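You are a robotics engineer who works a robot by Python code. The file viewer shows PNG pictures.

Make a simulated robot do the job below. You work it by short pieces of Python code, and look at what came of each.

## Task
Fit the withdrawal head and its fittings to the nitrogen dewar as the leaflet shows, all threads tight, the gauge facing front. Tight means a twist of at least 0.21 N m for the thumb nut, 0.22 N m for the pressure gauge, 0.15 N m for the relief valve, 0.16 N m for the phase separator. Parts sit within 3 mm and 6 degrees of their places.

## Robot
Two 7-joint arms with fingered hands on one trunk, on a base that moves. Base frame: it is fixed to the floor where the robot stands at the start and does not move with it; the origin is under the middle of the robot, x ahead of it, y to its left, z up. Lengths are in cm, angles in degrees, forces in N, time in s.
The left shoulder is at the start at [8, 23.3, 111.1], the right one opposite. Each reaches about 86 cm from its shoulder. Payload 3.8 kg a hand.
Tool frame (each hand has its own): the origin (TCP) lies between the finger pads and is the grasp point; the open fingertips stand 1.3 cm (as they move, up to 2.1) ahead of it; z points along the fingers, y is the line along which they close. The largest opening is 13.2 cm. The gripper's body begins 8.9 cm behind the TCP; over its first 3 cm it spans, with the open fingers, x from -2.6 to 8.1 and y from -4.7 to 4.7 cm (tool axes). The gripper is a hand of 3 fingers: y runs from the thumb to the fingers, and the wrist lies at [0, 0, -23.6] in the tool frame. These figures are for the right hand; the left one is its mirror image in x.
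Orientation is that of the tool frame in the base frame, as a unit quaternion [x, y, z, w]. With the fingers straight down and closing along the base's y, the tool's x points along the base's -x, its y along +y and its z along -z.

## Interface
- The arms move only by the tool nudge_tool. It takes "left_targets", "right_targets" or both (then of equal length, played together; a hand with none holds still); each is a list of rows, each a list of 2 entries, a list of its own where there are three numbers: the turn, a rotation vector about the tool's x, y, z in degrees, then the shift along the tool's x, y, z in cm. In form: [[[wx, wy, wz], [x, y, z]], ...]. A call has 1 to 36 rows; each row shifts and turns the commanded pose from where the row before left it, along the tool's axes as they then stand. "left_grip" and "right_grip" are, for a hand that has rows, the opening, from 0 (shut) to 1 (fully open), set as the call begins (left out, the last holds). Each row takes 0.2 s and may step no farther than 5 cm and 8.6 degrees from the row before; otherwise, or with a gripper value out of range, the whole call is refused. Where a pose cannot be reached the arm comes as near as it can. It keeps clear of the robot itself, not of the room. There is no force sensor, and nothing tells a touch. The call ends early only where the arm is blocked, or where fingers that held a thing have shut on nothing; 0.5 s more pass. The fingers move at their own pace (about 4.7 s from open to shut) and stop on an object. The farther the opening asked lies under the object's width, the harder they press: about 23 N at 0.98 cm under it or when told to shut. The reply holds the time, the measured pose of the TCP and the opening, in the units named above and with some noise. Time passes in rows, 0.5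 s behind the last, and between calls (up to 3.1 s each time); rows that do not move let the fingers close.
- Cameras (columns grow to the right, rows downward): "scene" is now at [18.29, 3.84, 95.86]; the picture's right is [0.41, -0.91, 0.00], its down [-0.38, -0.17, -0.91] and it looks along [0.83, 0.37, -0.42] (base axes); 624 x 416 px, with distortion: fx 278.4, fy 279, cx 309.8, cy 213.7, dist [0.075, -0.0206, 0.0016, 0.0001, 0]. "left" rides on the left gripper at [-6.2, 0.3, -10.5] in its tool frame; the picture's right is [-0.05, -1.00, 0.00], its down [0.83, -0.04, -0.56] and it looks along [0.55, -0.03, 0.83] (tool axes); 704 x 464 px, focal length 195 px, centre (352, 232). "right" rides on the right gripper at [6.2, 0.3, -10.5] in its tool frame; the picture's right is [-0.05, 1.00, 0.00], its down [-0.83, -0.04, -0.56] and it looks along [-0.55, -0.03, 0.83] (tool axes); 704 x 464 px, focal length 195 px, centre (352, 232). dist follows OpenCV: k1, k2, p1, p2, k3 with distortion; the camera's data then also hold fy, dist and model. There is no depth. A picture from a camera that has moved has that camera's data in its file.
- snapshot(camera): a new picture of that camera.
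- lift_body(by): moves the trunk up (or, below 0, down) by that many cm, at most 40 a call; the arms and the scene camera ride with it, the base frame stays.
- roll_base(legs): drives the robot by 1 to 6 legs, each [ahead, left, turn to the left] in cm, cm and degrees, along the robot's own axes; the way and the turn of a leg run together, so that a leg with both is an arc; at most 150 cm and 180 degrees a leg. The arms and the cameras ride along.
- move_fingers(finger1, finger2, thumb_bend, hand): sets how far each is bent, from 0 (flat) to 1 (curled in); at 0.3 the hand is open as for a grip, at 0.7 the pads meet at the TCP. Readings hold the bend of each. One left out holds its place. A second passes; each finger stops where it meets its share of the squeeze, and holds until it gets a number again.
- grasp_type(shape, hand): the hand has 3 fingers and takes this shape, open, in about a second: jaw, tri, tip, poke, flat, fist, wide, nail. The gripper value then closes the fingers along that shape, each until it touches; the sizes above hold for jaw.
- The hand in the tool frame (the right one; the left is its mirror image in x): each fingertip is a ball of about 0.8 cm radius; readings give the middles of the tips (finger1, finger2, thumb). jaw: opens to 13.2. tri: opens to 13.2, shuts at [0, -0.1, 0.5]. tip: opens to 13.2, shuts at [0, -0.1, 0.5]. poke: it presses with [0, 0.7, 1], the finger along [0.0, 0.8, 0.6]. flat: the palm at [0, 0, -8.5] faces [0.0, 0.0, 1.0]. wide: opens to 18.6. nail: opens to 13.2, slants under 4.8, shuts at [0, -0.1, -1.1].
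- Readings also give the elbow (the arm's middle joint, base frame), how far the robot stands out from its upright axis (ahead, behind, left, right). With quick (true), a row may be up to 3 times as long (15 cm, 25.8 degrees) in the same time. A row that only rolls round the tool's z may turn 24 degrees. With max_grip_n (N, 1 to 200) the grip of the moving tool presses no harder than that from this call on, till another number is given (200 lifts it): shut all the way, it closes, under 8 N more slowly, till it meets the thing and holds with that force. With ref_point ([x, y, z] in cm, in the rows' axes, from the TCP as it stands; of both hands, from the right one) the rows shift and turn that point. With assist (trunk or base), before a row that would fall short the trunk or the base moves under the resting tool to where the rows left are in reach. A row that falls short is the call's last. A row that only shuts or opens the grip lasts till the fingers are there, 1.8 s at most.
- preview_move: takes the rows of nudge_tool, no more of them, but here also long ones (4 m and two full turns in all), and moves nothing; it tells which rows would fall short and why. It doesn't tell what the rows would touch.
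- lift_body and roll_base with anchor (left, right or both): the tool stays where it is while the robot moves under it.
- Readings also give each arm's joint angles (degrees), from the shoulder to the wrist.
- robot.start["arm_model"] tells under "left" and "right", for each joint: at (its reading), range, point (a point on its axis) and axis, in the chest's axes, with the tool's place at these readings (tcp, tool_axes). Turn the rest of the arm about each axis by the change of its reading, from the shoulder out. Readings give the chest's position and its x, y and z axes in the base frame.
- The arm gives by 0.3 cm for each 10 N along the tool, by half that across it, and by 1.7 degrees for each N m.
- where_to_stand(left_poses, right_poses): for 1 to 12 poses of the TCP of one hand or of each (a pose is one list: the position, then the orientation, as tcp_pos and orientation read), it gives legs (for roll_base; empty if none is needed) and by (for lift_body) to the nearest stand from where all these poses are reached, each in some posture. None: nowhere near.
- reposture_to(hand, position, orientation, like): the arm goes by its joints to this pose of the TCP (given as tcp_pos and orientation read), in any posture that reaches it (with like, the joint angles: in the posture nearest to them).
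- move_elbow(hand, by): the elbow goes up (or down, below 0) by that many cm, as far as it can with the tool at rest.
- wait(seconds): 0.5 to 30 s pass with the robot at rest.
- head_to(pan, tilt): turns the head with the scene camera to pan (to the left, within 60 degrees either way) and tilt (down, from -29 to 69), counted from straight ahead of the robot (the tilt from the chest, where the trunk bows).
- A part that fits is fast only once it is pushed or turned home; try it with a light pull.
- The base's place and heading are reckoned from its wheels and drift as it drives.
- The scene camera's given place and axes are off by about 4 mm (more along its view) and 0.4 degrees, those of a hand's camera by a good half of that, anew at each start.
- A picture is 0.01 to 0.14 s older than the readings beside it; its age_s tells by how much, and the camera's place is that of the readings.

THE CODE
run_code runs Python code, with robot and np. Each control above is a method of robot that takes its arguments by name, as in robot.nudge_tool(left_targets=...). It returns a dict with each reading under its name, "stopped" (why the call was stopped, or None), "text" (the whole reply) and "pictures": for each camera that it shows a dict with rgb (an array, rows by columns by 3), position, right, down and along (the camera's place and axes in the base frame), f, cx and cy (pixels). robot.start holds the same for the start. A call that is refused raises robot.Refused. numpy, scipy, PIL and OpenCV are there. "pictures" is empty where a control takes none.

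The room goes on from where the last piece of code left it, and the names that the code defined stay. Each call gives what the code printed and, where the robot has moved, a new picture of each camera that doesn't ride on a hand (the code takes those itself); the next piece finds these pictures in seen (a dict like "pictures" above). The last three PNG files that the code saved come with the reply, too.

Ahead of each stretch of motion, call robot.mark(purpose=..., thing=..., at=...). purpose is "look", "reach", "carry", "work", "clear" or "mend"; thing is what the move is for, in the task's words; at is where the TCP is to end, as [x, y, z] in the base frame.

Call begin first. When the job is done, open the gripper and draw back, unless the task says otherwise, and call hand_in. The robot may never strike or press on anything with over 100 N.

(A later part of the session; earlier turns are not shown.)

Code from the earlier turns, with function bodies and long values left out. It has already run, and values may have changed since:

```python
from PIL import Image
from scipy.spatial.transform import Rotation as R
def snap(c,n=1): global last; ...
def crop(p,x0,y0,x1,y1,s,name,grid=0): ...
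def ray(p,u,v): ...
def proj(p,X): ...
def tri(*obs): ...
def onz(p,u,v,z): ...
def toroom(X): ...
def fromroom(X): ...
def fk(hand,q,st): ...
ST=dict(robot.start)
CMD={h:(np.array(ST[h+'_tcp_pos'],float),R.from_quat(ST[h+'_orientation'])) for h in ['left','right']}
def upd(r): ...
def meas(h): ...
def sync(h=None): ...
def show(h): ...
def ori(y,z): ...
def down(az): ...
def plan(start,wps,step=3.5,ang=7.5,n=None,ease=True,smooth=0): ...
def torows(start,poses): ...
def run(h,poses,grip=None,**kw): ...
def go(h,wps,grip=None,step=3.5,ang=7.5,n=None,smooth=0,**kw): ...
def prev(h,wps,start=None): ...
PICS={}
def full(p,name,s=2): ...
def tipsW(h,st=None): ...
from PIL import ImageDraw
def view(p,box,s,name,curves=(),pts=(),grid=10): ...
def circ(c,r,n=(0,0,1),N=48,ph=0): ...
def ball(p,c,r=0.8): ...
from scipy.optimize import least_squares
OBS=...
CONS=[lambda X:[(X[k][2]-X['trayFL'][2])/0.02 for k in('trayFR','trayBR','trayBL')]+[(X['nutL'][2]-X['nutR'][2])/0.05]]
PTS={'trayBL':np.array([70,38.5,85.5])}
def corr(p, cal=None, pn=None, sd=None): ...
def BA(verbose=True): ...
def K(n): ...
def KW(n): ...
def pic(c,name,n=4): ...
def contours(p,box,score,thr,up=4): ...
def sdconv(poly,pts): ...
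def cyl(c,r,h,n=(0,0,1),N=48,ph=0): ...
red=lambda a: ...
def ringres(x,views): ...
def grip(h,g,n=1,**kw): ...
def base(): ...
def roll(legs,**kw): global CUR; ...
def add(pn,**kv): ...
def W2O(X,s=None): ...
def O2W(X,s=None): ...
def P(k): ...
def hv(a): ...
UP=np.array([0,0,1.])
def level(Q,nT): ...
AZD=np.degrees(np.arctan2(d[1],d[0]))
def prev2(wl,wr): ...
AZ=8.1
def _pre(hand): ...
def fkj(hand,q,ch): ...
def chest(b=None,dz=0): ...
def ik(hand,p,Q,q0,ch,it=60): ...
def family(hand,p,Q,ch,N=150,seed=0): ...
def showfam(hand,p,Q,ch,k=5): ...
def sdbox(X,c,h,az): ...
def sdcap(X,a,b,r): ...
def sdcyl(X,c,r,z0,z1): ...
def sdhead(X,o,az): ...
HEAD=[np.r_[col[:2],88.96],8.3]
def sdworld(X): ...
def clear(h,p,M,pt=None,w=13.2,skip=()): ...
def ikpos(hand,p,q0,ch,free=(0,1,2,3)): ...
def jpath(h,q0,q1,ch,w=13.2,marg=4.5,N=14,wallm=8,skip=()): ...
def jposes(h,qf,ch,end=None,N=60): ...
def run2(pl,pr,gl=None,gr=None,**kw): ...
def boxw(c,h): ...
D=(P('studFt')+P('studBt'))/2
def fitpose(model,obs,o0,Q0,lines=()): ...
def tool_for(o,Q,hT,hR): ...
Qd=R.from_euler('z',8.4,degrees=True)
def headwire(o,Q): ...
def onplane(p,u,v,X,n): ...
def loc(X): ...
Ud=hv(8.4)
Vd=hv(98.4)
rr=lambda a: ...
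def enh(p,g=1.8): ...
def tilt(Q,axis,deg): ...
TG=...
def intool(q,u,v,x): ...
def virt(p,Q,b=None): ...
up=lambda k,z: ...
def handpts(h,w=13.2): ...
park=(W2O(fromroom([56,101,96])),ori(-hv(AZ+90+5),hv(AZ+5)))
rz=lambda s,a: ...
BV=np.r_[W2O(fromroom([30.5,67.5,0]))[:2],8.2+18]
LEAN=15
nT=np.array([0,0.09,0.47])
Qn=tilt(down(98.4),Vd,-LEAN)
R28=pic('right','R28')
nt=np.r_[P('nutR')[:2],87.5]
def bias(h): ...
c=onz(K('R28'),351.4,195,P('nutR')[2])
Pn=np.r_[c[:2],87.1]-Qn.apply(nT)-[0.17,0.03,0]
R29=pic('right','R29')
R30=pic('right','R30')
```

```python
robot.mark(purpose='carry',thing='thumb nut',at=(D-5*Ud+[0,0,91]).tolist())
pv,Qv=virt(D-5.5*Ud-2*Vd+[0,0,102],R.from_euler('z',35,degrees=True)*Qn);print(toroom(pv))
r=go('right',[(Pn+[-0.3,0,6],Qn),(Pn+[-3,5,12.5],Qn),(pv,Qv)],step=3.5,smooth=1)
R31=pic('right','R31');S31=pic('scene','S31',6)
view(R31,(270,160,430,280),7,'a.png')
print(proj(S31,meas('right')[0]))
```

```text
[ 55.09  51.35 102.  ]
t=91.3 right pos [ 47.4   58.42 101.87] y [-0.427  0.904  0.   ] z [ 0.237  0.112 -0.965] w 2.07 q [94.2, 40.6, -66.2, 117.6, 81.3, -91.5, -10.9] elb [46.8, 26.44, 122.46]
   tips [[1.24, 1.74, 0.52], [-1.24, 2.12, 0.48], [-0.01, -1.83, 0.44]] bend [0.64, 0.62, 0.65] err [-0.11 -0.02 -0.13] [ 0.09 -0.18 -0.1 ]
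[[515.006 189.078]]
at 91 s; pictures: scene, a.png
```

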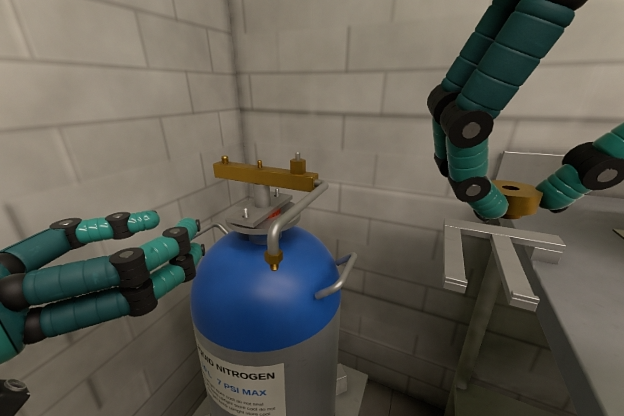

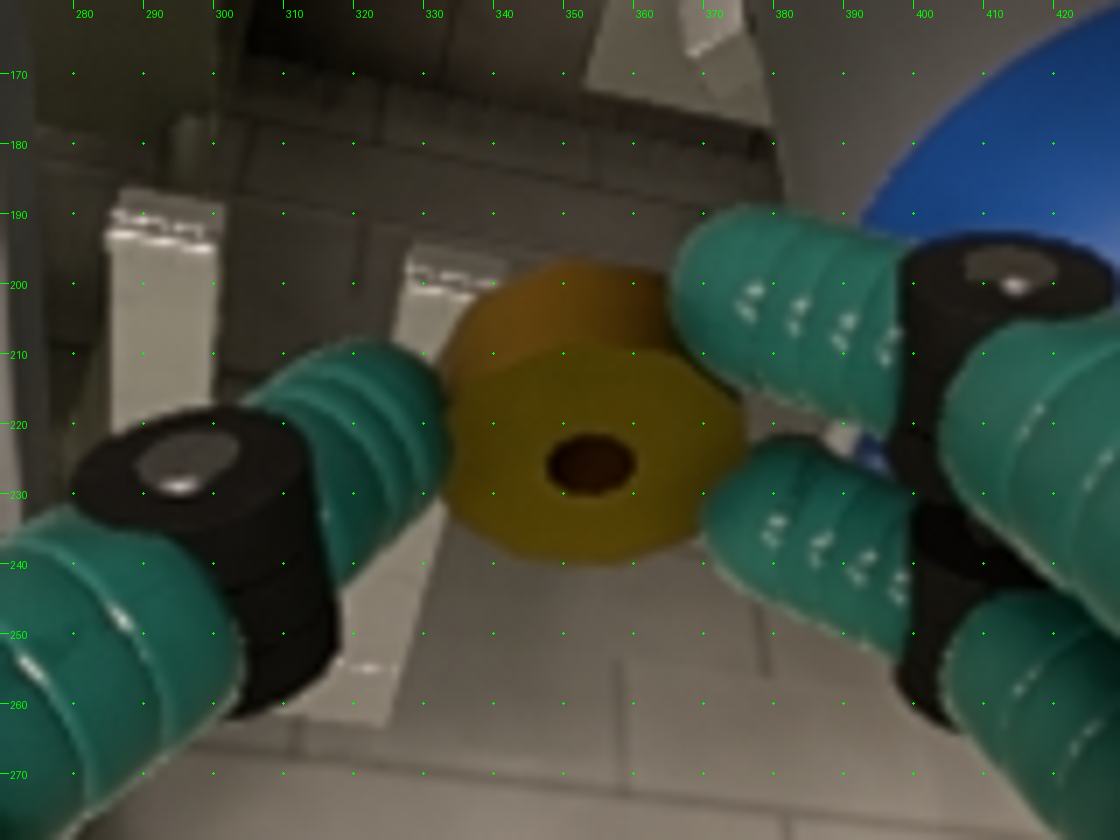

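```python
from scipy.ndimage import map_coordinates
def samp(img,uv): return np.stack([map_coordinates(img[...,k],[uv[...,1],uv[...,0]],order=1,mode='nearest') for k in range(3)],-1)
def prism_edges(prisms,holes,o,Q,cam,dens=0.15):
    c=Q.inv().apply(cam-o);A=[];T=[]
    def seg(a,b):
        n=max(1,int(np.linalg.norm(b-a)/dens))
        for f in((np.arange(n)+.5)/n if n<3 else np.linspace(.2,.8,n-1)):A.append(a+f*(b-a));T.append((b-a)/np.linalg.norm(b-a))
    for n,r,z0,z1 in prisms:
        t=np.arange(n+1)*2*np.pi/n;v=np.stack([r*np.cos(t),r*np.sin(t),0*t],1);m=(v[:-1]+v[1:])/2;front=((c-m)*m).sum(1)>0
        for i in range(n):
            if front[i] or c[2]>z1:seg(v[i]+z1*UP,v[i+1]+z1*UP)
            if front[i] or c[2]<z0:seg(v[i]+z0*UP,v[i+1]+z0*UP)
            if front[i]!=front[i-1]:seg(v[i]+z0*UP,v[i]+z1*UP)
    for r,z in holes:
        v=circ([0,0,z],r,N=16)
        for i in range(16):seg(v[i],v[i+1])
    A=np.array(A);T=np.array(T);keep=np.ones(len(A),bool);d=c-A;d/=np.linalg.norm(d,axis=1)[:,None]
    for s_ in np.arange(.1,8,.1):
        X=A+s_*d
        for n,r,z0,z1 in prisms: keep&=~((np.hypot(X[:,0],X[:,1])<r*np.cos(np.pi/n)-.01)&(X[:,2]>z0+.01)&(X[:,2]<z1-.01))
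    return A[keep],T[keep]
def edgefit(model,views,o,Q,rng=(4,3,2,1.5,1.5),prior=None,masks=None,quiet=False):
    o=np.array(o,float);o0=o.copy();Q0=Q
    for rg_ in rng:
        data=[]
        for vi,q in enumerate(views):
            A,T=prism_edges(*model,o,Q,q['position']);uv=proj(q,Q.apply(A)+o);t=proj(q,Q.apply(A+.01*T)+o)-uv;t/=np.linalg.norm(t,axis=1)[:,None];n=np.stack([-t[:,1],t[:,0]],1)
            s_=np.arange(-rg_,rg_+.01,.1);X=uv[:,None]+n[:,None]*s_[None,:,None]
            g=np.linalg.norm(samp(q['f64'],X+.7*n[:,None])-samp(q['f64'],X-.7*n[:,None]),axis=-1);k=(g*np.exp(-.25*(s_/rg_)**2)).argmax(1)
            ok=(k>0)&(k<len(s_)-1)&(g.max(1)>6)
            for sg in(-2,0,2):
                cc=samp(q['f64'],uv+sg*n);ok&=~((cc[:,1]>cc[:,0]*1.12+2)&(cc[:,1]>cc[:,2]*.85))
            if masks and masks[vi]: ok&=masks[vi](uv)
            data.append((q,A[ok],(uv+n*s_[k][:,None])[ok],n[ok]))
        def res(x):
            Qx=R.from_rotvec(x[3:6],degrees=True)*Q;r=[]
            for i,(q,A,m,n) in enumerate(data):
                sh=x[4+2*i:6+2*i] if i else np.zeros(2)
                if len(A):r.append(((proj(q,Qx.apply(A)+x[:3])+sh-m)*n).sum(1)/.4)
                if i:r.append(sh/(0.05*q['f']/np.linalg.norm(o-q['position'])))
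            if prior is not None:r.append(np.r_[x[:3]-o0,(Qx*Q0.inv()).as_rotvec(degrees=True)]/prior)
            return np.concatenate(r)
        s=least_squares(res,np.r_[o,np.zeros(1+2*len(views))],loss='cauchy');o=s.x[:3];Q=R.from_rotvec(s.x[3:6],degrees=True)*Q
    sc=(np.abs(s.fun)<1).sum()
    if not quiet:print('fit',o.round(2),'axis tilt deg',np.degrees(Q.apply(UP)[:2]).round(1),'yaw',Q.as_euler('ZYX',degrees=True)[0].round(1),'inl',sc,'/',len(s.fun),'shift',s.x[6:].round(1),'sd',np.sqrt(np.diag(np.linalg.pinv(s.jac.T@s.jac)))[:6].round(2))
    return o,Q,sc
def multifit(model,views,o,Q,per,nstart=4,**kw):
    best=max((edgefit(model,views,o,Q*R.from_euler('z',a,degrees=True),quiet=True,**kw) for a in np.arange(nstart)*per/nstart),key=lambda t:t[2])
    kw['rng']=(1.5,1.2);return edgefit(model,views,best[0],best[1],**kw)[:2]
def drawfit(model,views,o,Q,name,half=3.2,px=560,pts=(),curves=(),g=1.3,dots=True,zc=0):
    ims=[]
    for q in views:
        c=o+Q.apply([0,0,zc]);uv=proj(q,ball(q,c,half));m=(uv.max(0)+uv.min(0))/2;hw=int((uv.max(0)-uv.min(0)).max()/2);x0,y0=int(m[0])-hw,int(m[1])-hw;s=px/(2*hw)
        im=view(enh(q,g),(x0,y0,x0+2*hw,y0+2*hw),s,name,curves,pts);d=ImageDraw.Draw(im)
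        if dots:
            for u,v in(proj(q,Q.apply(prism_edges(*model,o,Q,q['position'])[0])+o)-[x0,y0]+.5)*s:d.ellipse([u-1,v-1,u+1,v+1],fill=(0,255,255))
        ims.append(im)
    im=Image.new('RGB',(px*len(ims),px))
    for i,x in enumerate(ims):im.paste(x,(px*i,0))
    im.save(name)
NUT=([(10,1.45,-1.15,0)],[(.39,0)])
o,Q=multifit(NUT,[K('R29'),K('R28')],P('nutR'),R.identity(),36);drawfit(NUT,[K('R29'),K('R28')],o,Q,'a.png')
def rel(o,Q,st,h='right'):
    Qt=R.from_quat(st[h+'_orientation']);return Qt.inv().apply(o-np.array(st[h+'_tcp_pos'])),Qt.inv()*Q
def absp(T,st=None,h='right'):
    st=st or ST;Qt=R.from_quat(st[h+'_orientation']);return np.array(st[h+'_tcp_pos'])+Qt.apply(T[0]),Qt*T[1]
T0=rel(o,Q,PICS['R29']['st']);o,Q=absp(T0);o=o+meas('right')[1].apply([-.05,.08,0])
o,Q=multifit(NUT,[R31,S31],o,Q,36);drawfit(NUT,[R31,S31],o,Q,'b.png',px=700);TN=rel(o,Q,ST);print(TN[0],TN[1].apply(UP))
```

```text
fit [62.95  7.31 87.73] axis tilt deg [-0.8 -0.1] yaw 10.2 inl 147 / 166 shift [ 0.6 -0.1] sd [0.02 0.01 0.02 0.49 0.36 1.01]
fit [ 47.57  58.63 102.16] axis tilt deg [-0.4 -0.6] yaw 33.1 inl 68 / 87 shift [ 1.  -0.1] sd [0.03 0.01 0.03 0.54 0.41 1.41]
[-0.311  0.112 -0.217] [-0.252 -0.006 -0.968]
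at 91 s; pictures: a.png, b.png
```

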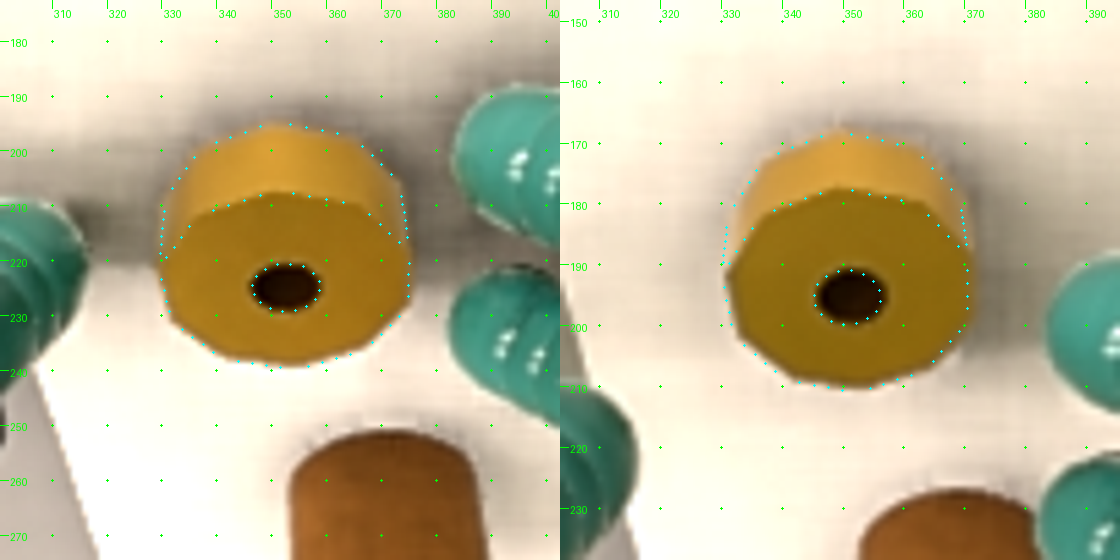

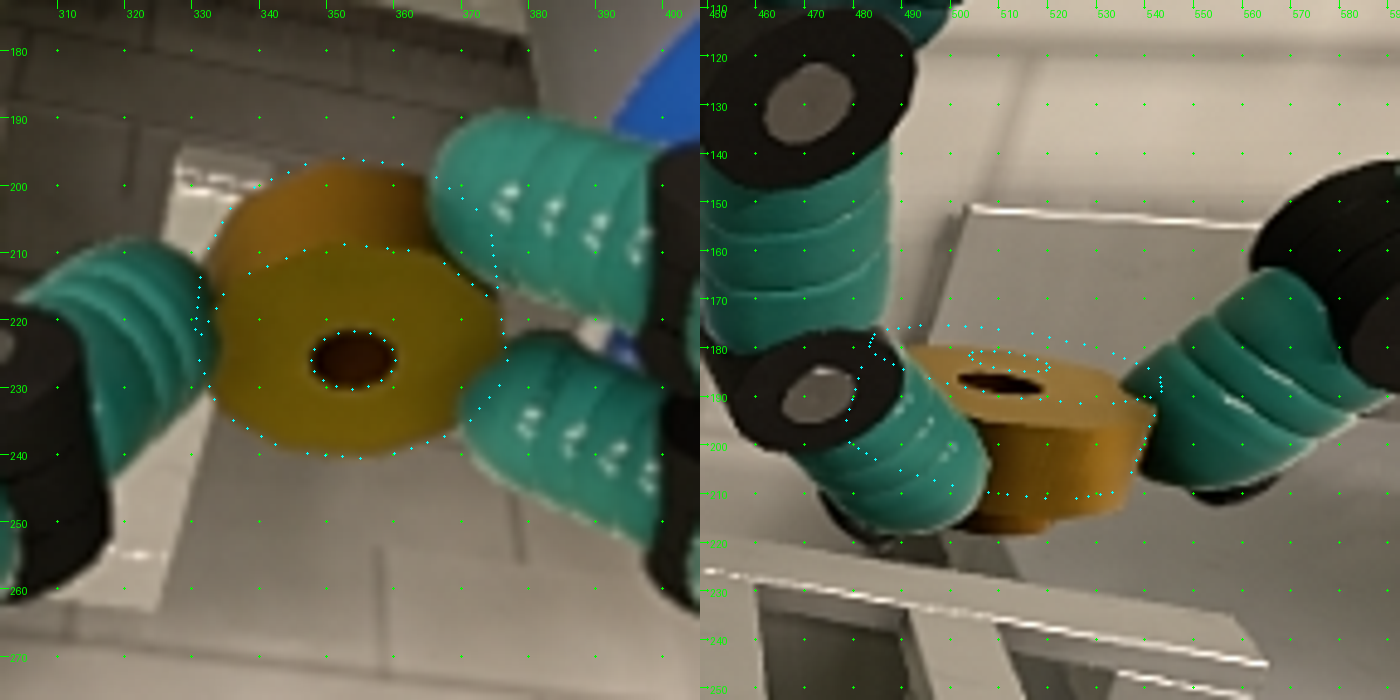

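```python
NUT=([(10,1.5,-1.2,0)],[(.4,0)])
o,Q=multifit(NUT,[K('R29'),K('R28')],P('nutR'),R.identity(),36)
o=tri((R31,353.8,226),(S31,510.4,187.4));print(o)
o,Q=multifit(NUT,[R31,S31],o[0],absp(TN)[1],36);drawfit(NUT,[R31,S31],o,Q,'c.png',px=600);TN=rel(o,Q,ST);print(TN[0],TN[1].apply(UP))
def legto(b):
    b0=base();th=np.radians(b[2]-b0[2]);d=R.from_euler('z',-(b0[2]+b[2])/2,degrees=True).apply([b[0]-b0[0],b[1]-b0[1],0]);k=1 if abs(th)<1e-6 else (th/2)/np.sin(th/2)
    return [float(d[0]*k),float(d[1]*k),float(b[2]-b0[2])]
print(legto(BV))
r=roll([legto(BV)])
L32=pic('left','L32');S32=pic('scene','S32',8);R32=pic('right','R32')
full(L32,'a.png');full(R32,'b.png');print(S32['position'],S32['along'])
```

```text
fit [63.32  7.36 87.37] axis tilt deg [-1.2 -0. ] yaw 10.9 inl 155 / 186 shift [ 0.4 -0.9] sd [0.02 0.01 0.03 0.5  0.38 1.07]
(array([ 47.81,  58.67, 101.86]), [0.07, 0.07])
fit [ 47.99  58.81 101.73] axis tilt deg [-1.8  0.2] yaw 65.5 inl 94 / 122 shift [ 0.5 -0.1] sd [0.03 0.01 0.03 0.4  0.31 1.37]
[-0.639  0.096  0.32 ] [-0.236  0.017 -0.972]
[17.549074712706908, 13.651192702366364, 18.0]
STOPPED: stopped in leg 1: the robot was blocked (the scanner: something stands in the base's way); the commanded pose is now the measured one
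t: 97.3
left_tcp_pos: [41.59, 102.27, 95.93]
left_orientation: [0.706, 0.055, 0.704, -0.053]
left_gripper_width: 4.81
left_shape: jaw
left_bend: [0.56, 0.56, 0.55]
left_fingertips: [[-1.25, 3.12, 0.59], [1.15, 3.23, 0.5], [0.07, -3.3, 0.39]]
left_joint angles: [-30.3, 22.6, -5.4, 141.7, 16.6, -10.7, -88.3]
left_elbow: [-11.11, 93.22, 93.31]
right_tcp_pos: [55.11, 80.93, 101.92]
right_orientation: [-0.333, 0.934, 0.043, 0.122]
right_gripper_width: 2.04
right_shape: jaw
right_bend: [0.64, 0.63, 0.65]
right_fingertips: [[1.24, 1.74, 0.52], [-1.24, 2.12, 0.48], [-0.05, -1.65, 0.39]]
right_joint angles: [94.1, 40.6, -66.2, 117.4, 81.6, -91.5, -11.1]
right_elbow: [61.97, 49.89, 122.31]
trunk travel left (down, up): [-48.0, 0.1]
robot x, y, heading: [18.6, 67.19, 22.0]
stands out: [40.9, 28.0, 42.0, 38.3]
chest position: [17.17, 66.47, 118.24]
chest axes: [[0.9186, 0.374, -0.1279], [-0.3771, 0.9262, 0.0], [0.1185, 0.0482, 0.9918]]
head pan, tilt: [24.2, 24.8]
stopped in leg 1: the robot was blocked (the scanner: something stands in the base's way); the commanded pose is now the measured one
[ 35.701  78.109 107.445] [ 0.632  0.653 -0.418]
at 97 s; pictures: scene, c.png, a.png, b.png
```

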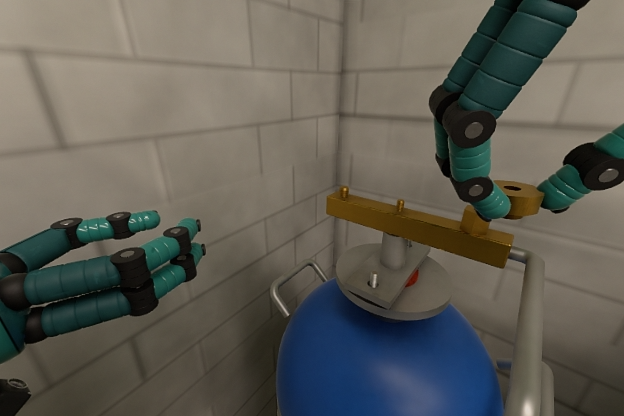

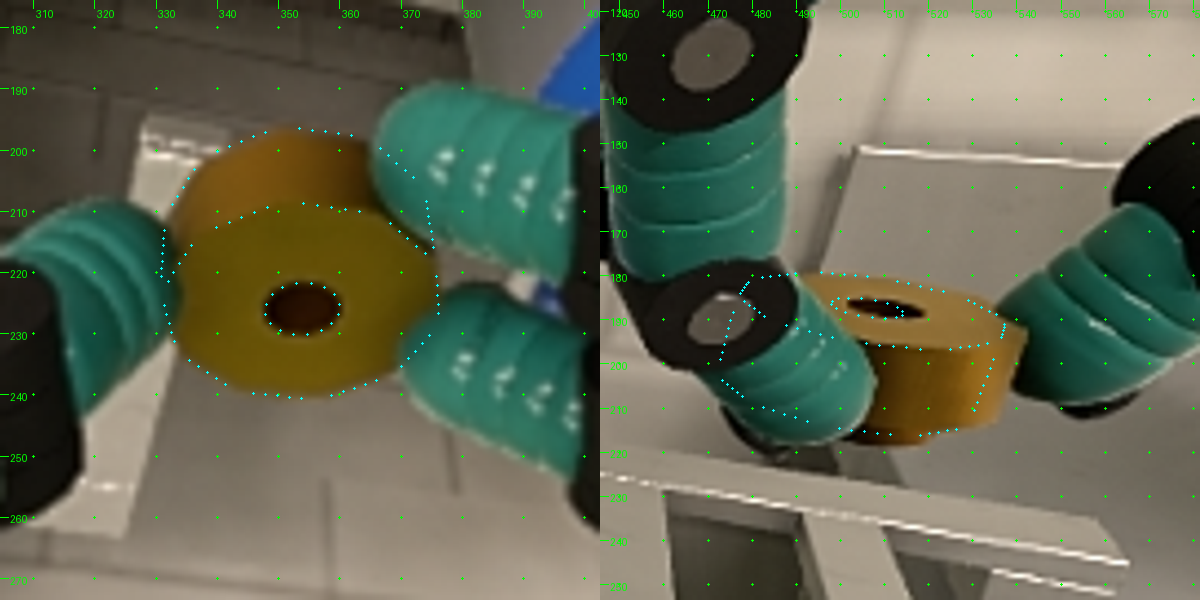

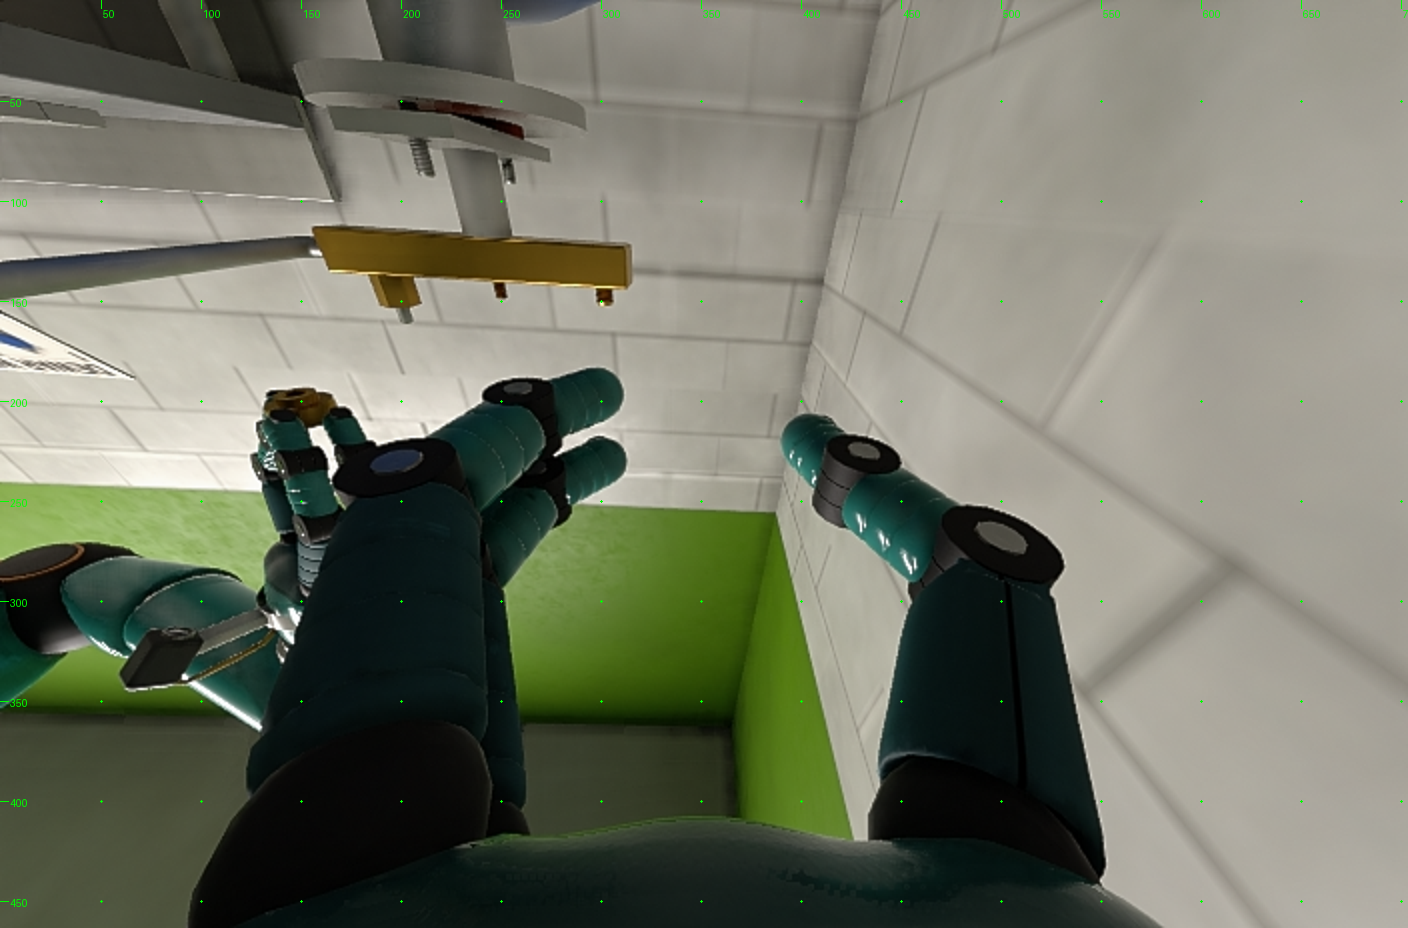

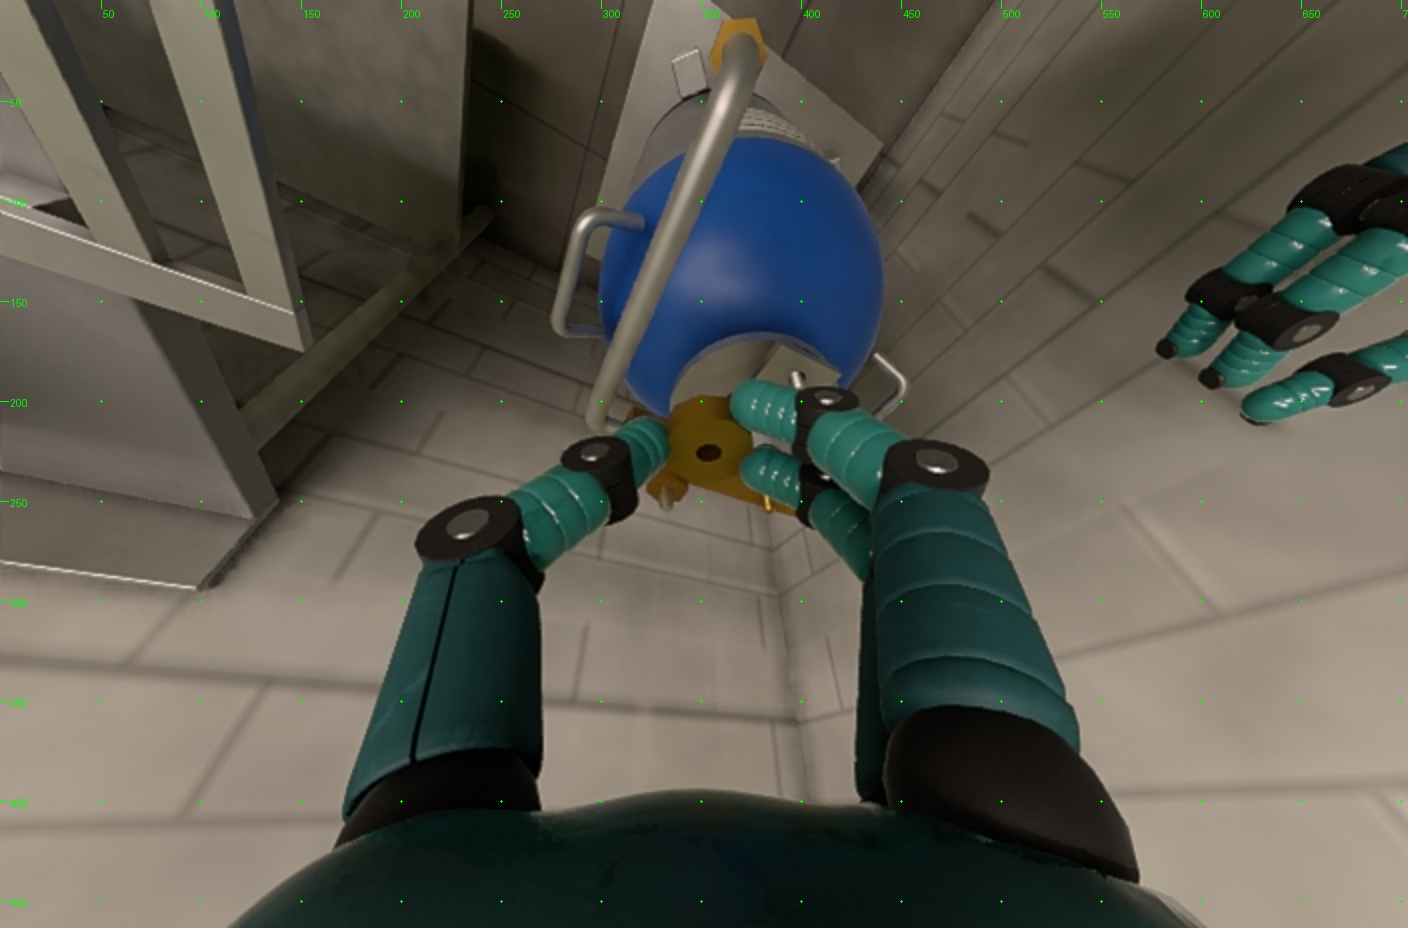

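```python
print(toroom(O2W(np.r_[base()[:2],0])))
for cand in[(26.5,68.5,22),(26.5,70,20)]:
    BV=np.r_[W2O(fromroom([cand[0],cand[1],0]))[:2],8.2+cand[2]];print(cand,legto(BV))
    seq=[up('sF',101),rz(TG['sF'],40),rz(TG['sF'],-40),up('sF',101),TG['mid'],up('nutL',98),TG['nutL'],up('nutL',98),TG['mid'],up('sB',101),TG['sB'],rz(TG['sB'],45),rz(TG['sB'],-45),up('sB',102),TG['g']]
    r=prev('right',[virt(*s) for s in seq])
    c=chest(BV);sh=fkj('right',np.array([70,40,-50,60,90,-80,0.]),c)[2][1]
    print({k:round(float(np.linalg.norm(p+Q.apply([0,0,-23.6])-sh)),1) for k,(p,Q) in {**TG,'sB45':rz(TG['sB'],40)}.items()})
```

```text
[27.24 63.64  0.  ]
(26.5, 68.5, 22) [0.7937593252485364, 4.856806836632674, 8.2]
every row is in reach
right fingertips at the last pose, as now bent (base frame): [[63.7, 85.8, 103.5], [63.4, 88.2, 103.5], [67.2, 86.9, 103.6]]
{'nutL': 41.8, 'nutR': 55.6, 'wheel': 49.9, 'sF': 42.4, 'sB': 58.2, 'g': 55.0, 'w': 45.1, 'over': 53.4, 'mid': 32.6, 'sep': 41.6, 'sB45': 59.5}
(26.5, 70, 20) [1.1443498067220228, 6.304222393349853, 6.199999999999999]
every row is in reach
right fingertips at the last pose, as now bent (base frame): [[63.1, 85.8, 103.5], [62.7, 88.2, 103.5], [66.6, 87.1, 103.6]]
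{'nutL': 43.2, 'nutR': 56.9, 'wheel': 51.2, 'sF': 41.9, 'sB': 58.1, 'g': 54.7, 'w': 45.0, 'over': 53.3, 'mid': 33.5, 'sep': 42.8, 'sB45': 59.3}
at 97 s; pictures: scene
```

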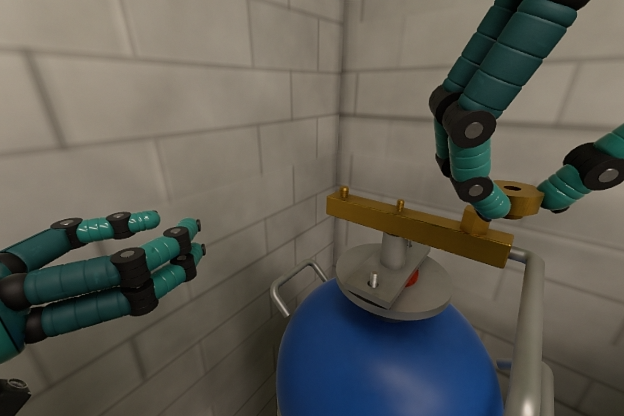

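```python
BV=np.r_[W2O(fromroom([26.4,69.3,0]))[:2],8.2+21]
r=roll([legto(BV)])
robot.mark(purpose='look',thing='thumb nut',at=list(map(float,meas('right')[0])))
r=upd(robot.head_to(pan=-12,tilt=25))
L33=pic('left','L33',6);S33=pic('scene','S33',8);R33=pic('right','R33',6)
hw=headwire(HEAD[0],Qd)
print(S33['position'],proj(S33,HEAD[0]),proj(L33,HEAD[0]),proj(R33,HEAD[0]))
def around(q,X,half,name,px=1200,curves=(),pts=(),g=1.3,grid=10):
    uv=proj(q,ball(q,X,half));m=(uv.max(0)+uv.min(0))/2;w=((uv.max(0)-uv.min(0))/2).astype(int);x0,y0=int(m[0])-w[0],int(m[1])-w[1]
    return view(enh(q,g),(x0,y0,x0+2*w[0],y0+2*w[1]),px/(2*w.max()),name,curves,pts,grid)
around(S33,D+[0,0,92],10.5,'a.png',1400);around(L33,D+[0,0,92],9.5,'b.png',1400,g=1.1);around(R33,D+[0,0,92],11,'c.png',1200)
```

```text
t: 99.1
left_tcp_pos: [35.43, 110.32, 95.89]
left_orientation: [0.701, 0.101, 0.699, -0.098]
left_gripper_width: 4.81
left_shape: jaw
left_bend: [0.56, 0.56, 0.55]
left_fingertips: [[-1.25, 3.12, 0.59], [1.15, 3.23, 0.5], [0.07, -3.3, 0.39]]
left_joint angles: [-30.3, 22.6, -5.4, 141.7, 16.6, -10.7, -88.3]
left_elbow: [-15.84, 94.88, 93.18]
right_tcp_pos: [51.57, 91.07, 101.89]
right_orientation: [-0.391, 0.911, 0.052, 0.119]
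right_gripper_width: 2.01
right_shape: jaw
right_bend: [0.64, 0.63, 0.65]
right_fingertips: [[1.24, 1.74, 0.52], [-1.24, 2.12, 0.48], [-0.05, -1.65, 0.39]]
right_joint angles: [94.1, 40.6, -66.2, 117.4, 81.6, -91.5, -11.1]
right_elbow: [62.69, 60.92, 122.07]
trunk travel left (down, up): [-48.0, 0.1]
robot x, y, heading: [17.21, 72.64, 29.3]
stands out: [40.9, 28.0, 42.0, 38.3]
chest position: [15.64, 71.79, 118.3]
chest axes: [[0.8634, 0.4881, -0.128], [-0.4921, 0.8705, 0.0003], [0.1116, 0.0628, 0.9918]]
head pan, tilt: [24.2, 24.8]
[ 35.978  80.591 107.424] [[288.751 260.866]] [[139.487  69.825]] [[298.125 191.834]]
at 100 s; pictures: scene, a.png, b.png, c.png
```

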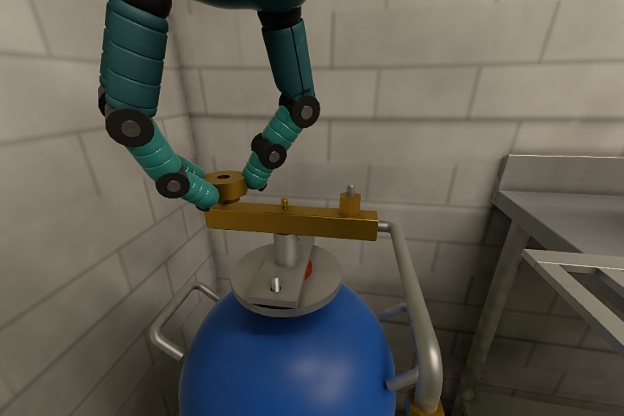

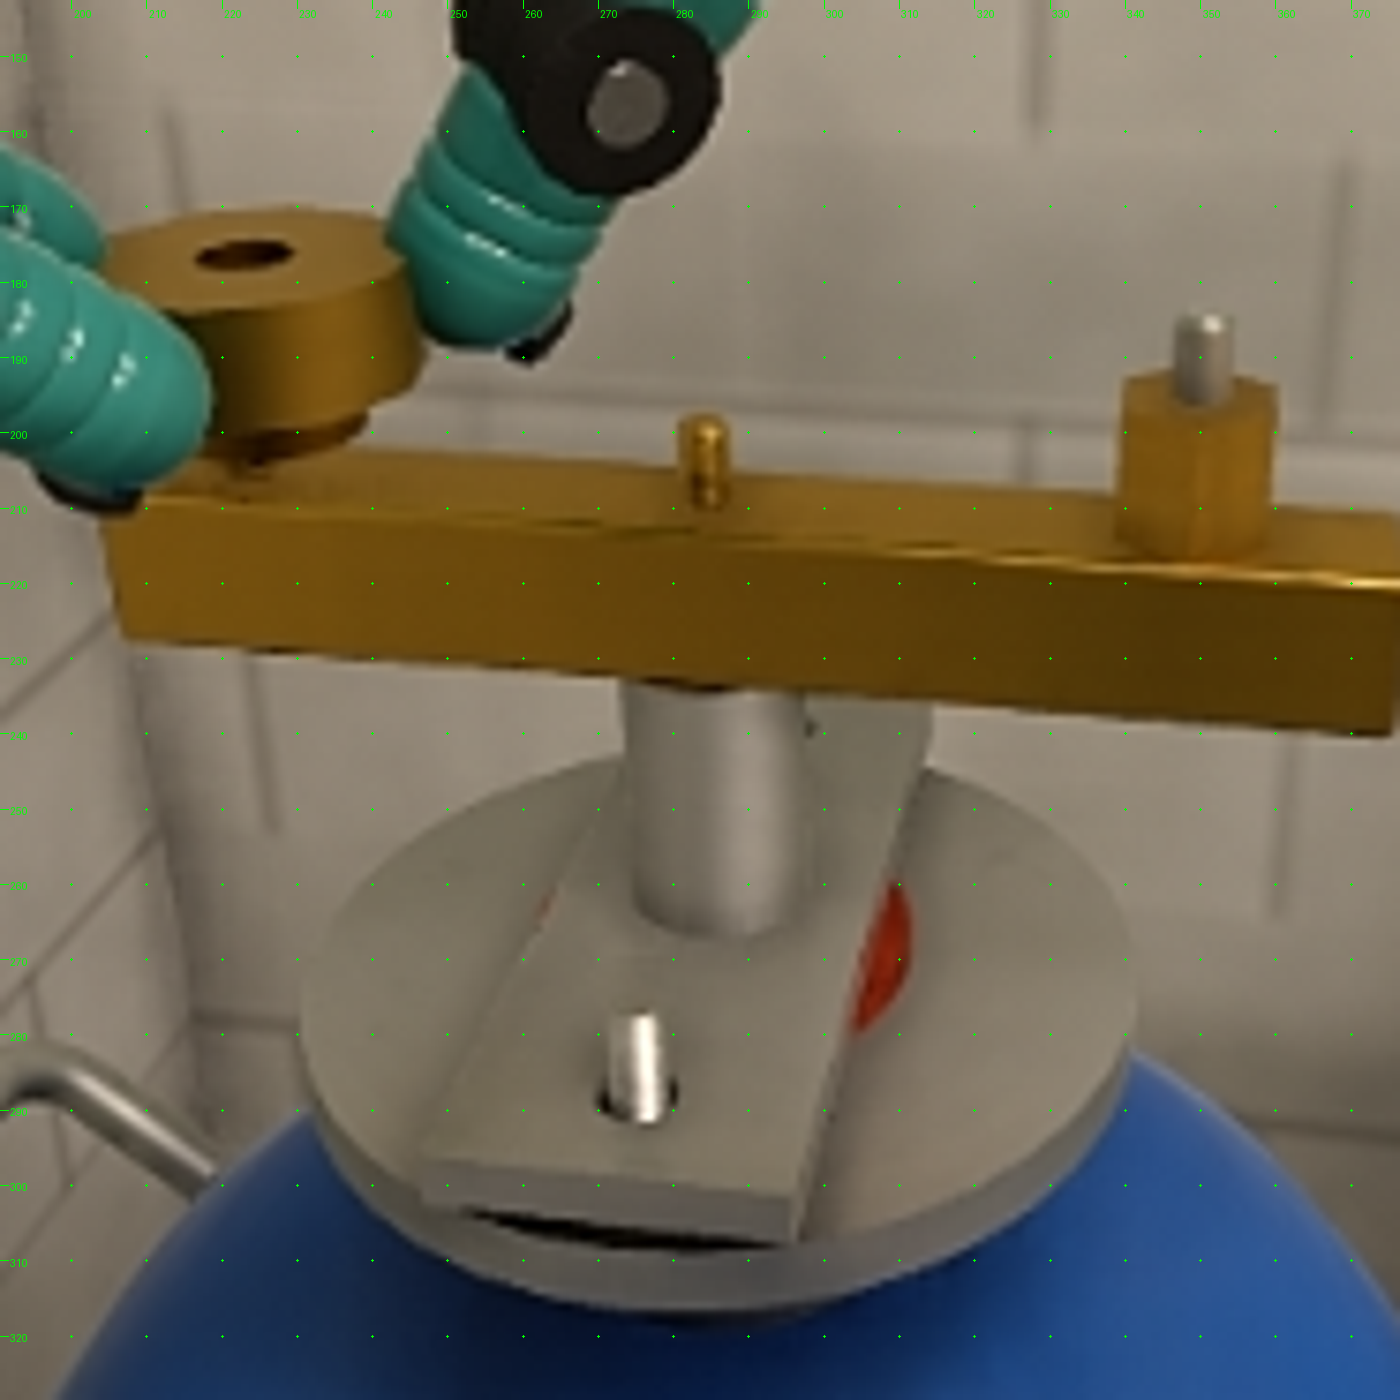

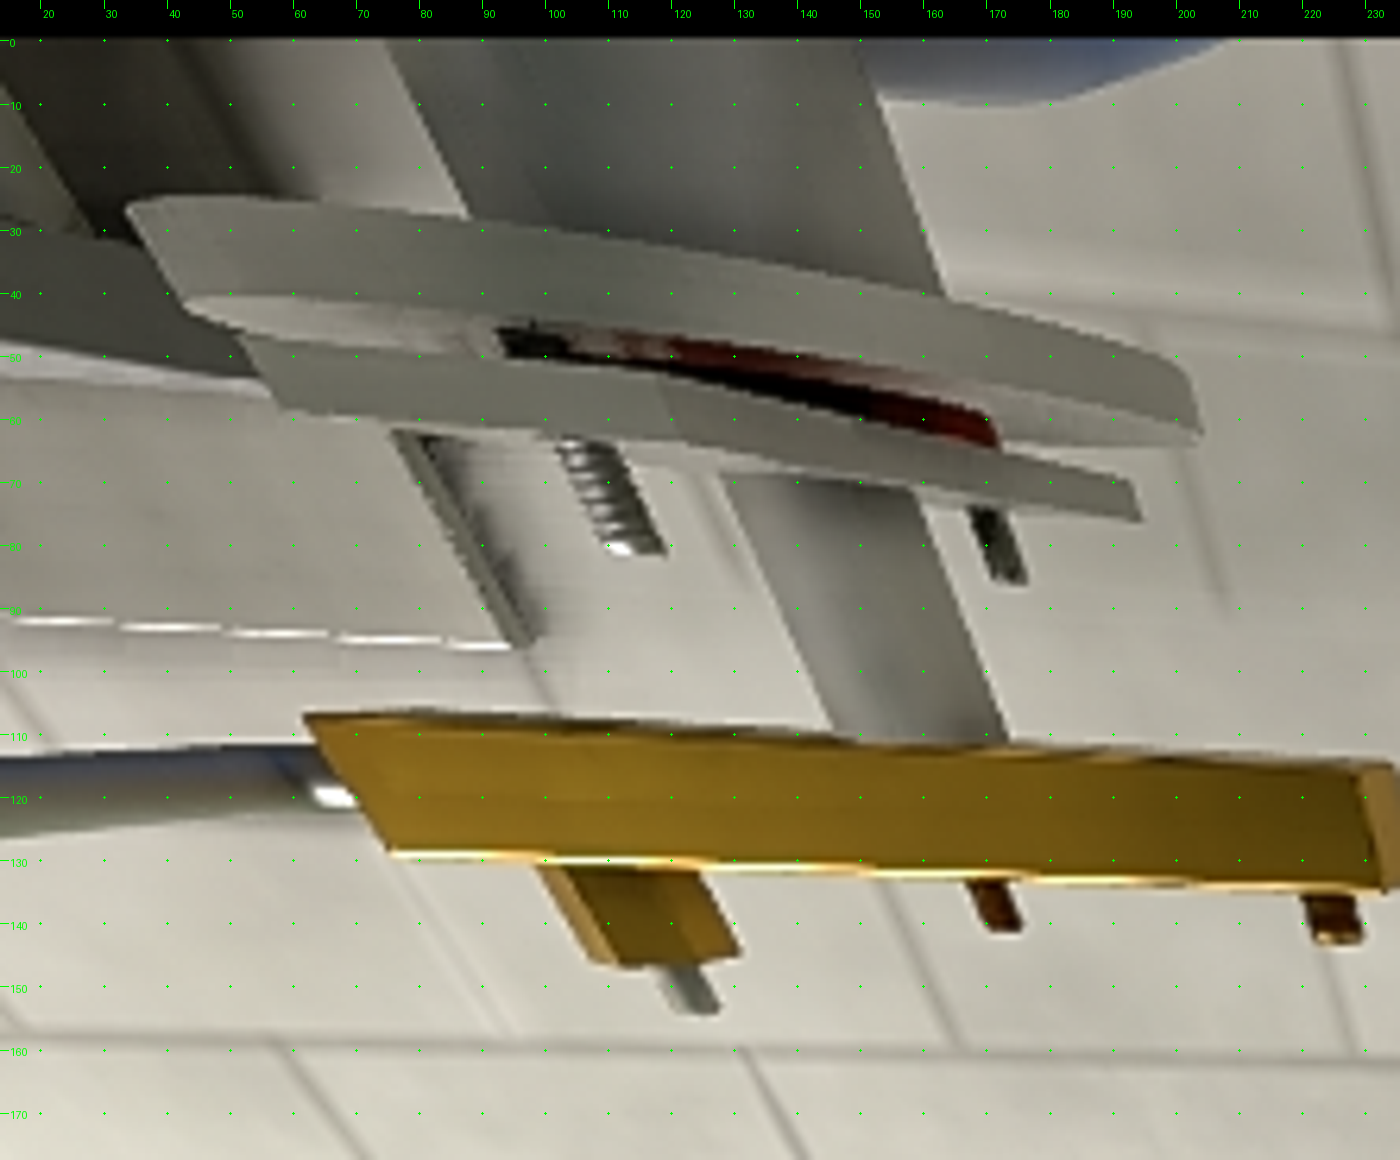

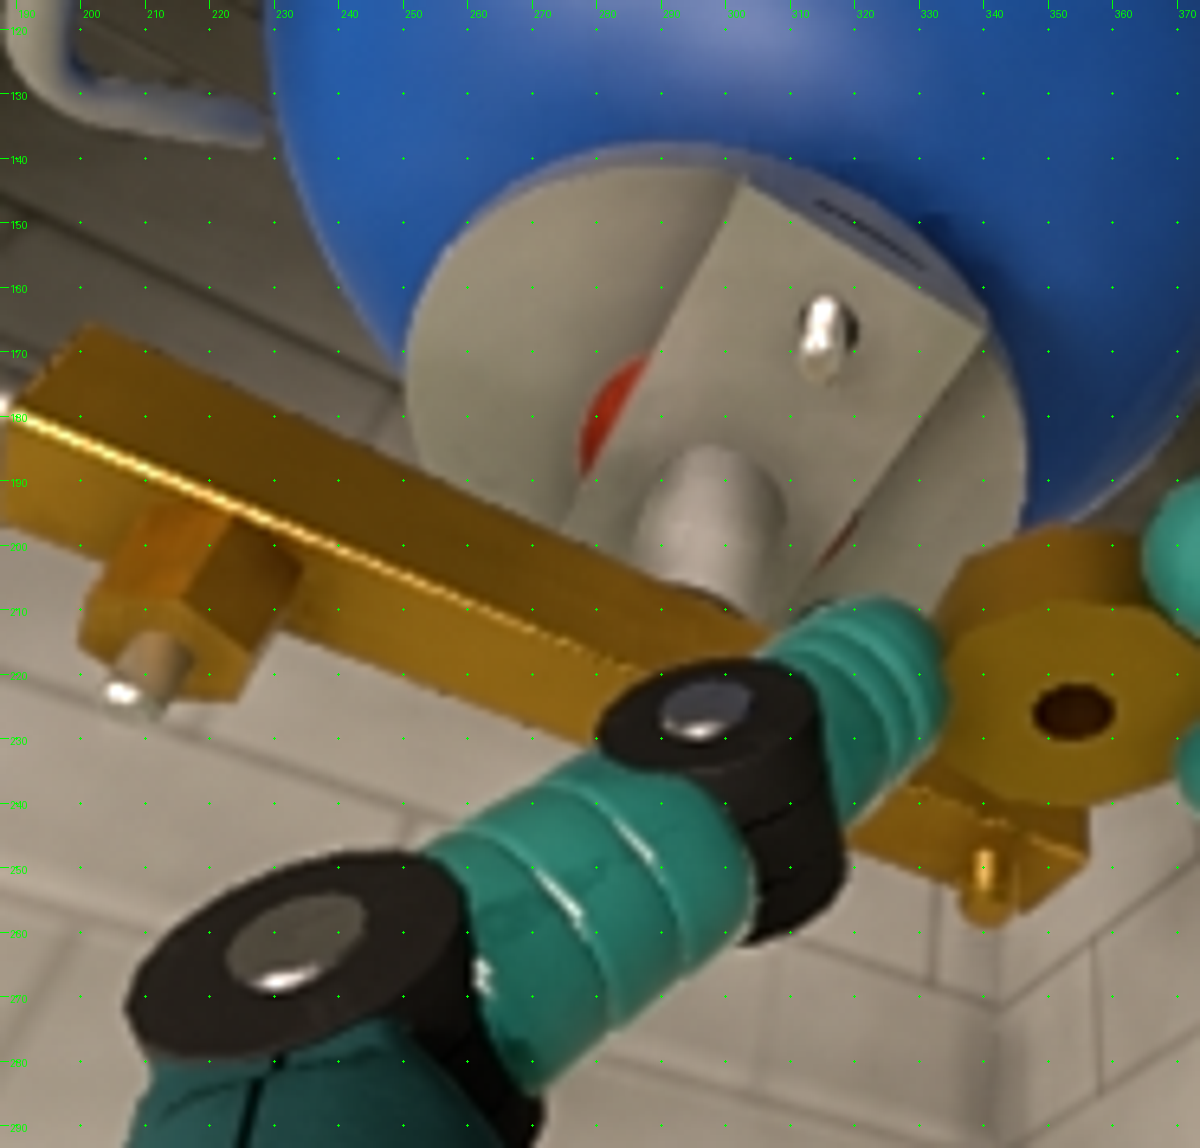

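```python
add('S33',studFt=(274.8,278.3),h_holeF=(275.2,288.2),h_portR=(284,198.8),h_stem=(350.5,185),h_barLFb=(207,227.3),h_barRFb=(375.3,240.3),h_plFR=(295.6,301.7),h_plFL=(245.4,295.8,1),n33=(223,176.3))
add('L33',studFt=(114.3,81.2),studBt=(173.8,86),h_portR=(172.8,141),h_portG=(225.7,142.8),h_stem=(124.8,154),h_barRFb=(61.3,106.7),h_barRFt=(75,129.4),h_barLFb=(228.4,115.7),h_barLFt=(232.7,135.3),h_plFR=(57,58.3),h_plFL=(121.5,63.8),h_plBL=(194.7,76.3))
add('R33',studFt=(314.8,173),h_holeF=(316,165.6),h_stem=(208.7,224),h_portG=(340.5,256),h_barRFb=(201.3,165.4),h_plFR=(302.7,143.4),h_plFL=(340.3,166.7),n33=(354,225.9))
add('S27',studFt=(245,208.5),studBt=(276.4,188.6),h_portG=(224.3,156),h_portR=(258.8,160),h_stem=(297,152.6),h_barLFb=(214,176.6),h_barLFt=(212.3,163.6),h_plFR=(252.2,222.8))
add('L27',studFt=(357,117.2),h_plFR=(324.5,93.8),h_plFL=(393.5,97.3),h_barRFb=(263,141.3),h_barLFb=(437.5,151),h_barRFt=(267.5,164.3),h_barLFt=(432,173.5),h_portR=(354.3,177),h_portG=(412,180.7))
CONS.append(lambda X:[(X[k][2]-X['h_holeF'][2])/.03 for k in('h_plFL','h_plFR','h_plBL')])
PTS['h_plBL']=O2W(D+6.5*Ud+2.5*Vd+[0,0,88.35],1)
BA(False);BA([k for k in OBS if k[:2] in('h_','st','n3')])
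def relocate():
    global D,Ud,Vd,Qd,AZD
    D=(P('studFt')+P('studBt'))/2;D[2]=0;d=P('studBt')-P('studFt');AZD=np.degrees(np.arctan2(d[1],d[0]));Ud=hv(AZD);Vd=hv(AZD+90);Qd=R.from_euler('z',AZD,degrees=True);HEAD[:]=[D+[0,0,P('h_holeF')[2]],AZD];print(HEAD)
relocate()
for k in('studFt','studBt','h_portR','h_portG','h_stem','n33'):print(k,P(k))
NUT=([(10,1.48,-1.18,0),(24,.85,-1.6,-1.18)],[(.39,0)])
vs=[K('R33'),K('S33')]
o,Q=multifit(NUT,vs,P('n33'),absp(TN)[1],36,prior=np.array([.03,.03,.03,5,5,50]));drawfit(NUT,vs,o,Q,'c.png',px=600);TN=rel(o,Q,ST);print(TN[0],TN[1].apply(UP))
```

```text
res L6 gaugeC [ 1.  -0.1]
  res R12 studFt [1. 0.]
  res R33 studFt [-0.  -1.1]
  res S33 studFt [ 0.  -1.4]
  res S33 h_plFL [0.9 0.4]
cost 71.7
scene [ 0.35 -0.2   0.44  0.15  0.42  0.05] +- [0.07 0.08 0.05 0.1  0.09 0.06]
left [ 0.04  0.04  0.53 -0.28 -0.05 -0.14] +- [0.03 0.04 0.03 0.07 0.07 0.06]
right [ 0.09 -0.02  0.05  0.32  0.2  -0.14] +- [0.04 0.05 0.04 0.09 0.05 0.06]
stand 1 [-0.38 -0.43 -0.31] +- [0.06 0.09 0.08]
stand 3 [-0.4  -0.64 -0.5 ] +- [0.14 0.22 0.28]
  res L6 gaugeC [ 1.  -0.1]
  res R12 studFt [1. 0.]
  res R33 studFt [-0.  -1.1]
  res S33 studFt [ 0.  -1.4]
  res S33 h_plFL [0.9 0.4]
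cost 71.7
scene [ 0.35 -0.2   0.44  0.15  0.42  0.05] +- [0.07 0.08 0.05 0.1  0.09 0.06]
left [ 0.04  0.04  0.53 -0.28 -0.05 -0.14] +- [0.03 0.04 0.03 0.07 0.07 0.06]
right [ 0.09 -0.02  0.05  0.32  0.2  -0.14] +- [0.04 0.05 0.04 0.09 0.05 0.06]
stand 1 [-0.38 -0.43 -0.31] +- [0.06 0.09 0.08]
stand 3 [-0.4  -0.64 -0.5 ] +- [0.14 0.22 0.28]
studFt [56.74 89.74 89.7 ] +- [0.11 0.06 0.04]
studBt [66.63 91.17 89.71] +- [0.11 0.06 0.04]
stem [65.27 50.59 98.7 ] +- [0.08 0.06 0.05]
studFb [56.74 89.74 87.07] +- [0.11 0.06 0.06]
studBb [66.63 91.17 87.07] +- [0.11 0.06 0.07]
h_holeF [56.71 89.74 88.32] +- [0.13 0.08 0.04]
h_portR [61.69 90.45 96.23] +- [0.13 0.07 0.05]
h_stem [62.61 83.55 98.15] +- [0.13 0.07 0.05]
h_barLFb [59.37 98.98 92.62] +- [0.15 0.08 0.05]
h_barRFb [62.03 80.41 92.58] +- [0.12 0.07 0.05]
h_plFR [55.44 87.07 88.32] +- [0.11 0.06 0.04]
h_plFL [54.82 92.02 88.32] +- [0.13 0.07 0.04]
n33 [ 51.25  90.47 101.82] +- [0.15 0.11 0.08]
h_portG [60.65 97.37 96.22] +- [0.14 0.08 0.05]
h_barRFt [61.83 80.48 94.96] +- [0.21 0.11 0.06]
h_barLFt [59.25 98.93 94.97] +- [0.15 0.08 0.05]
h_plBL [67.55 93.96 88.32] +- [1.96 0.62 0.05]
[array([61.929, 91.479, 88.322]), np.float64(8.716465696190058)]
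studFt [56.992 90.722 89.704]
studBt [66.867 92.236 89.712]
h_portR [61.937 91.479 96.23 ]
h_portG [60.835 98.386 96.224]
h_stem [62.914 84.586 98.15 ]
n33 [ 51.488  91.405 101.817]
fit [ 51.49  91.42 101.83] axis tilt deg [-1.8 -0.2] yaw 86.4 inl 108 / 132 shift [0.2 0.4] sd [0.02 0.01 0.02 0.37 0.39 1.71]
[-0.169  0.251  0.106] [-0.234  0.02  -0.972]
at 100 s; pictures: c.png
```

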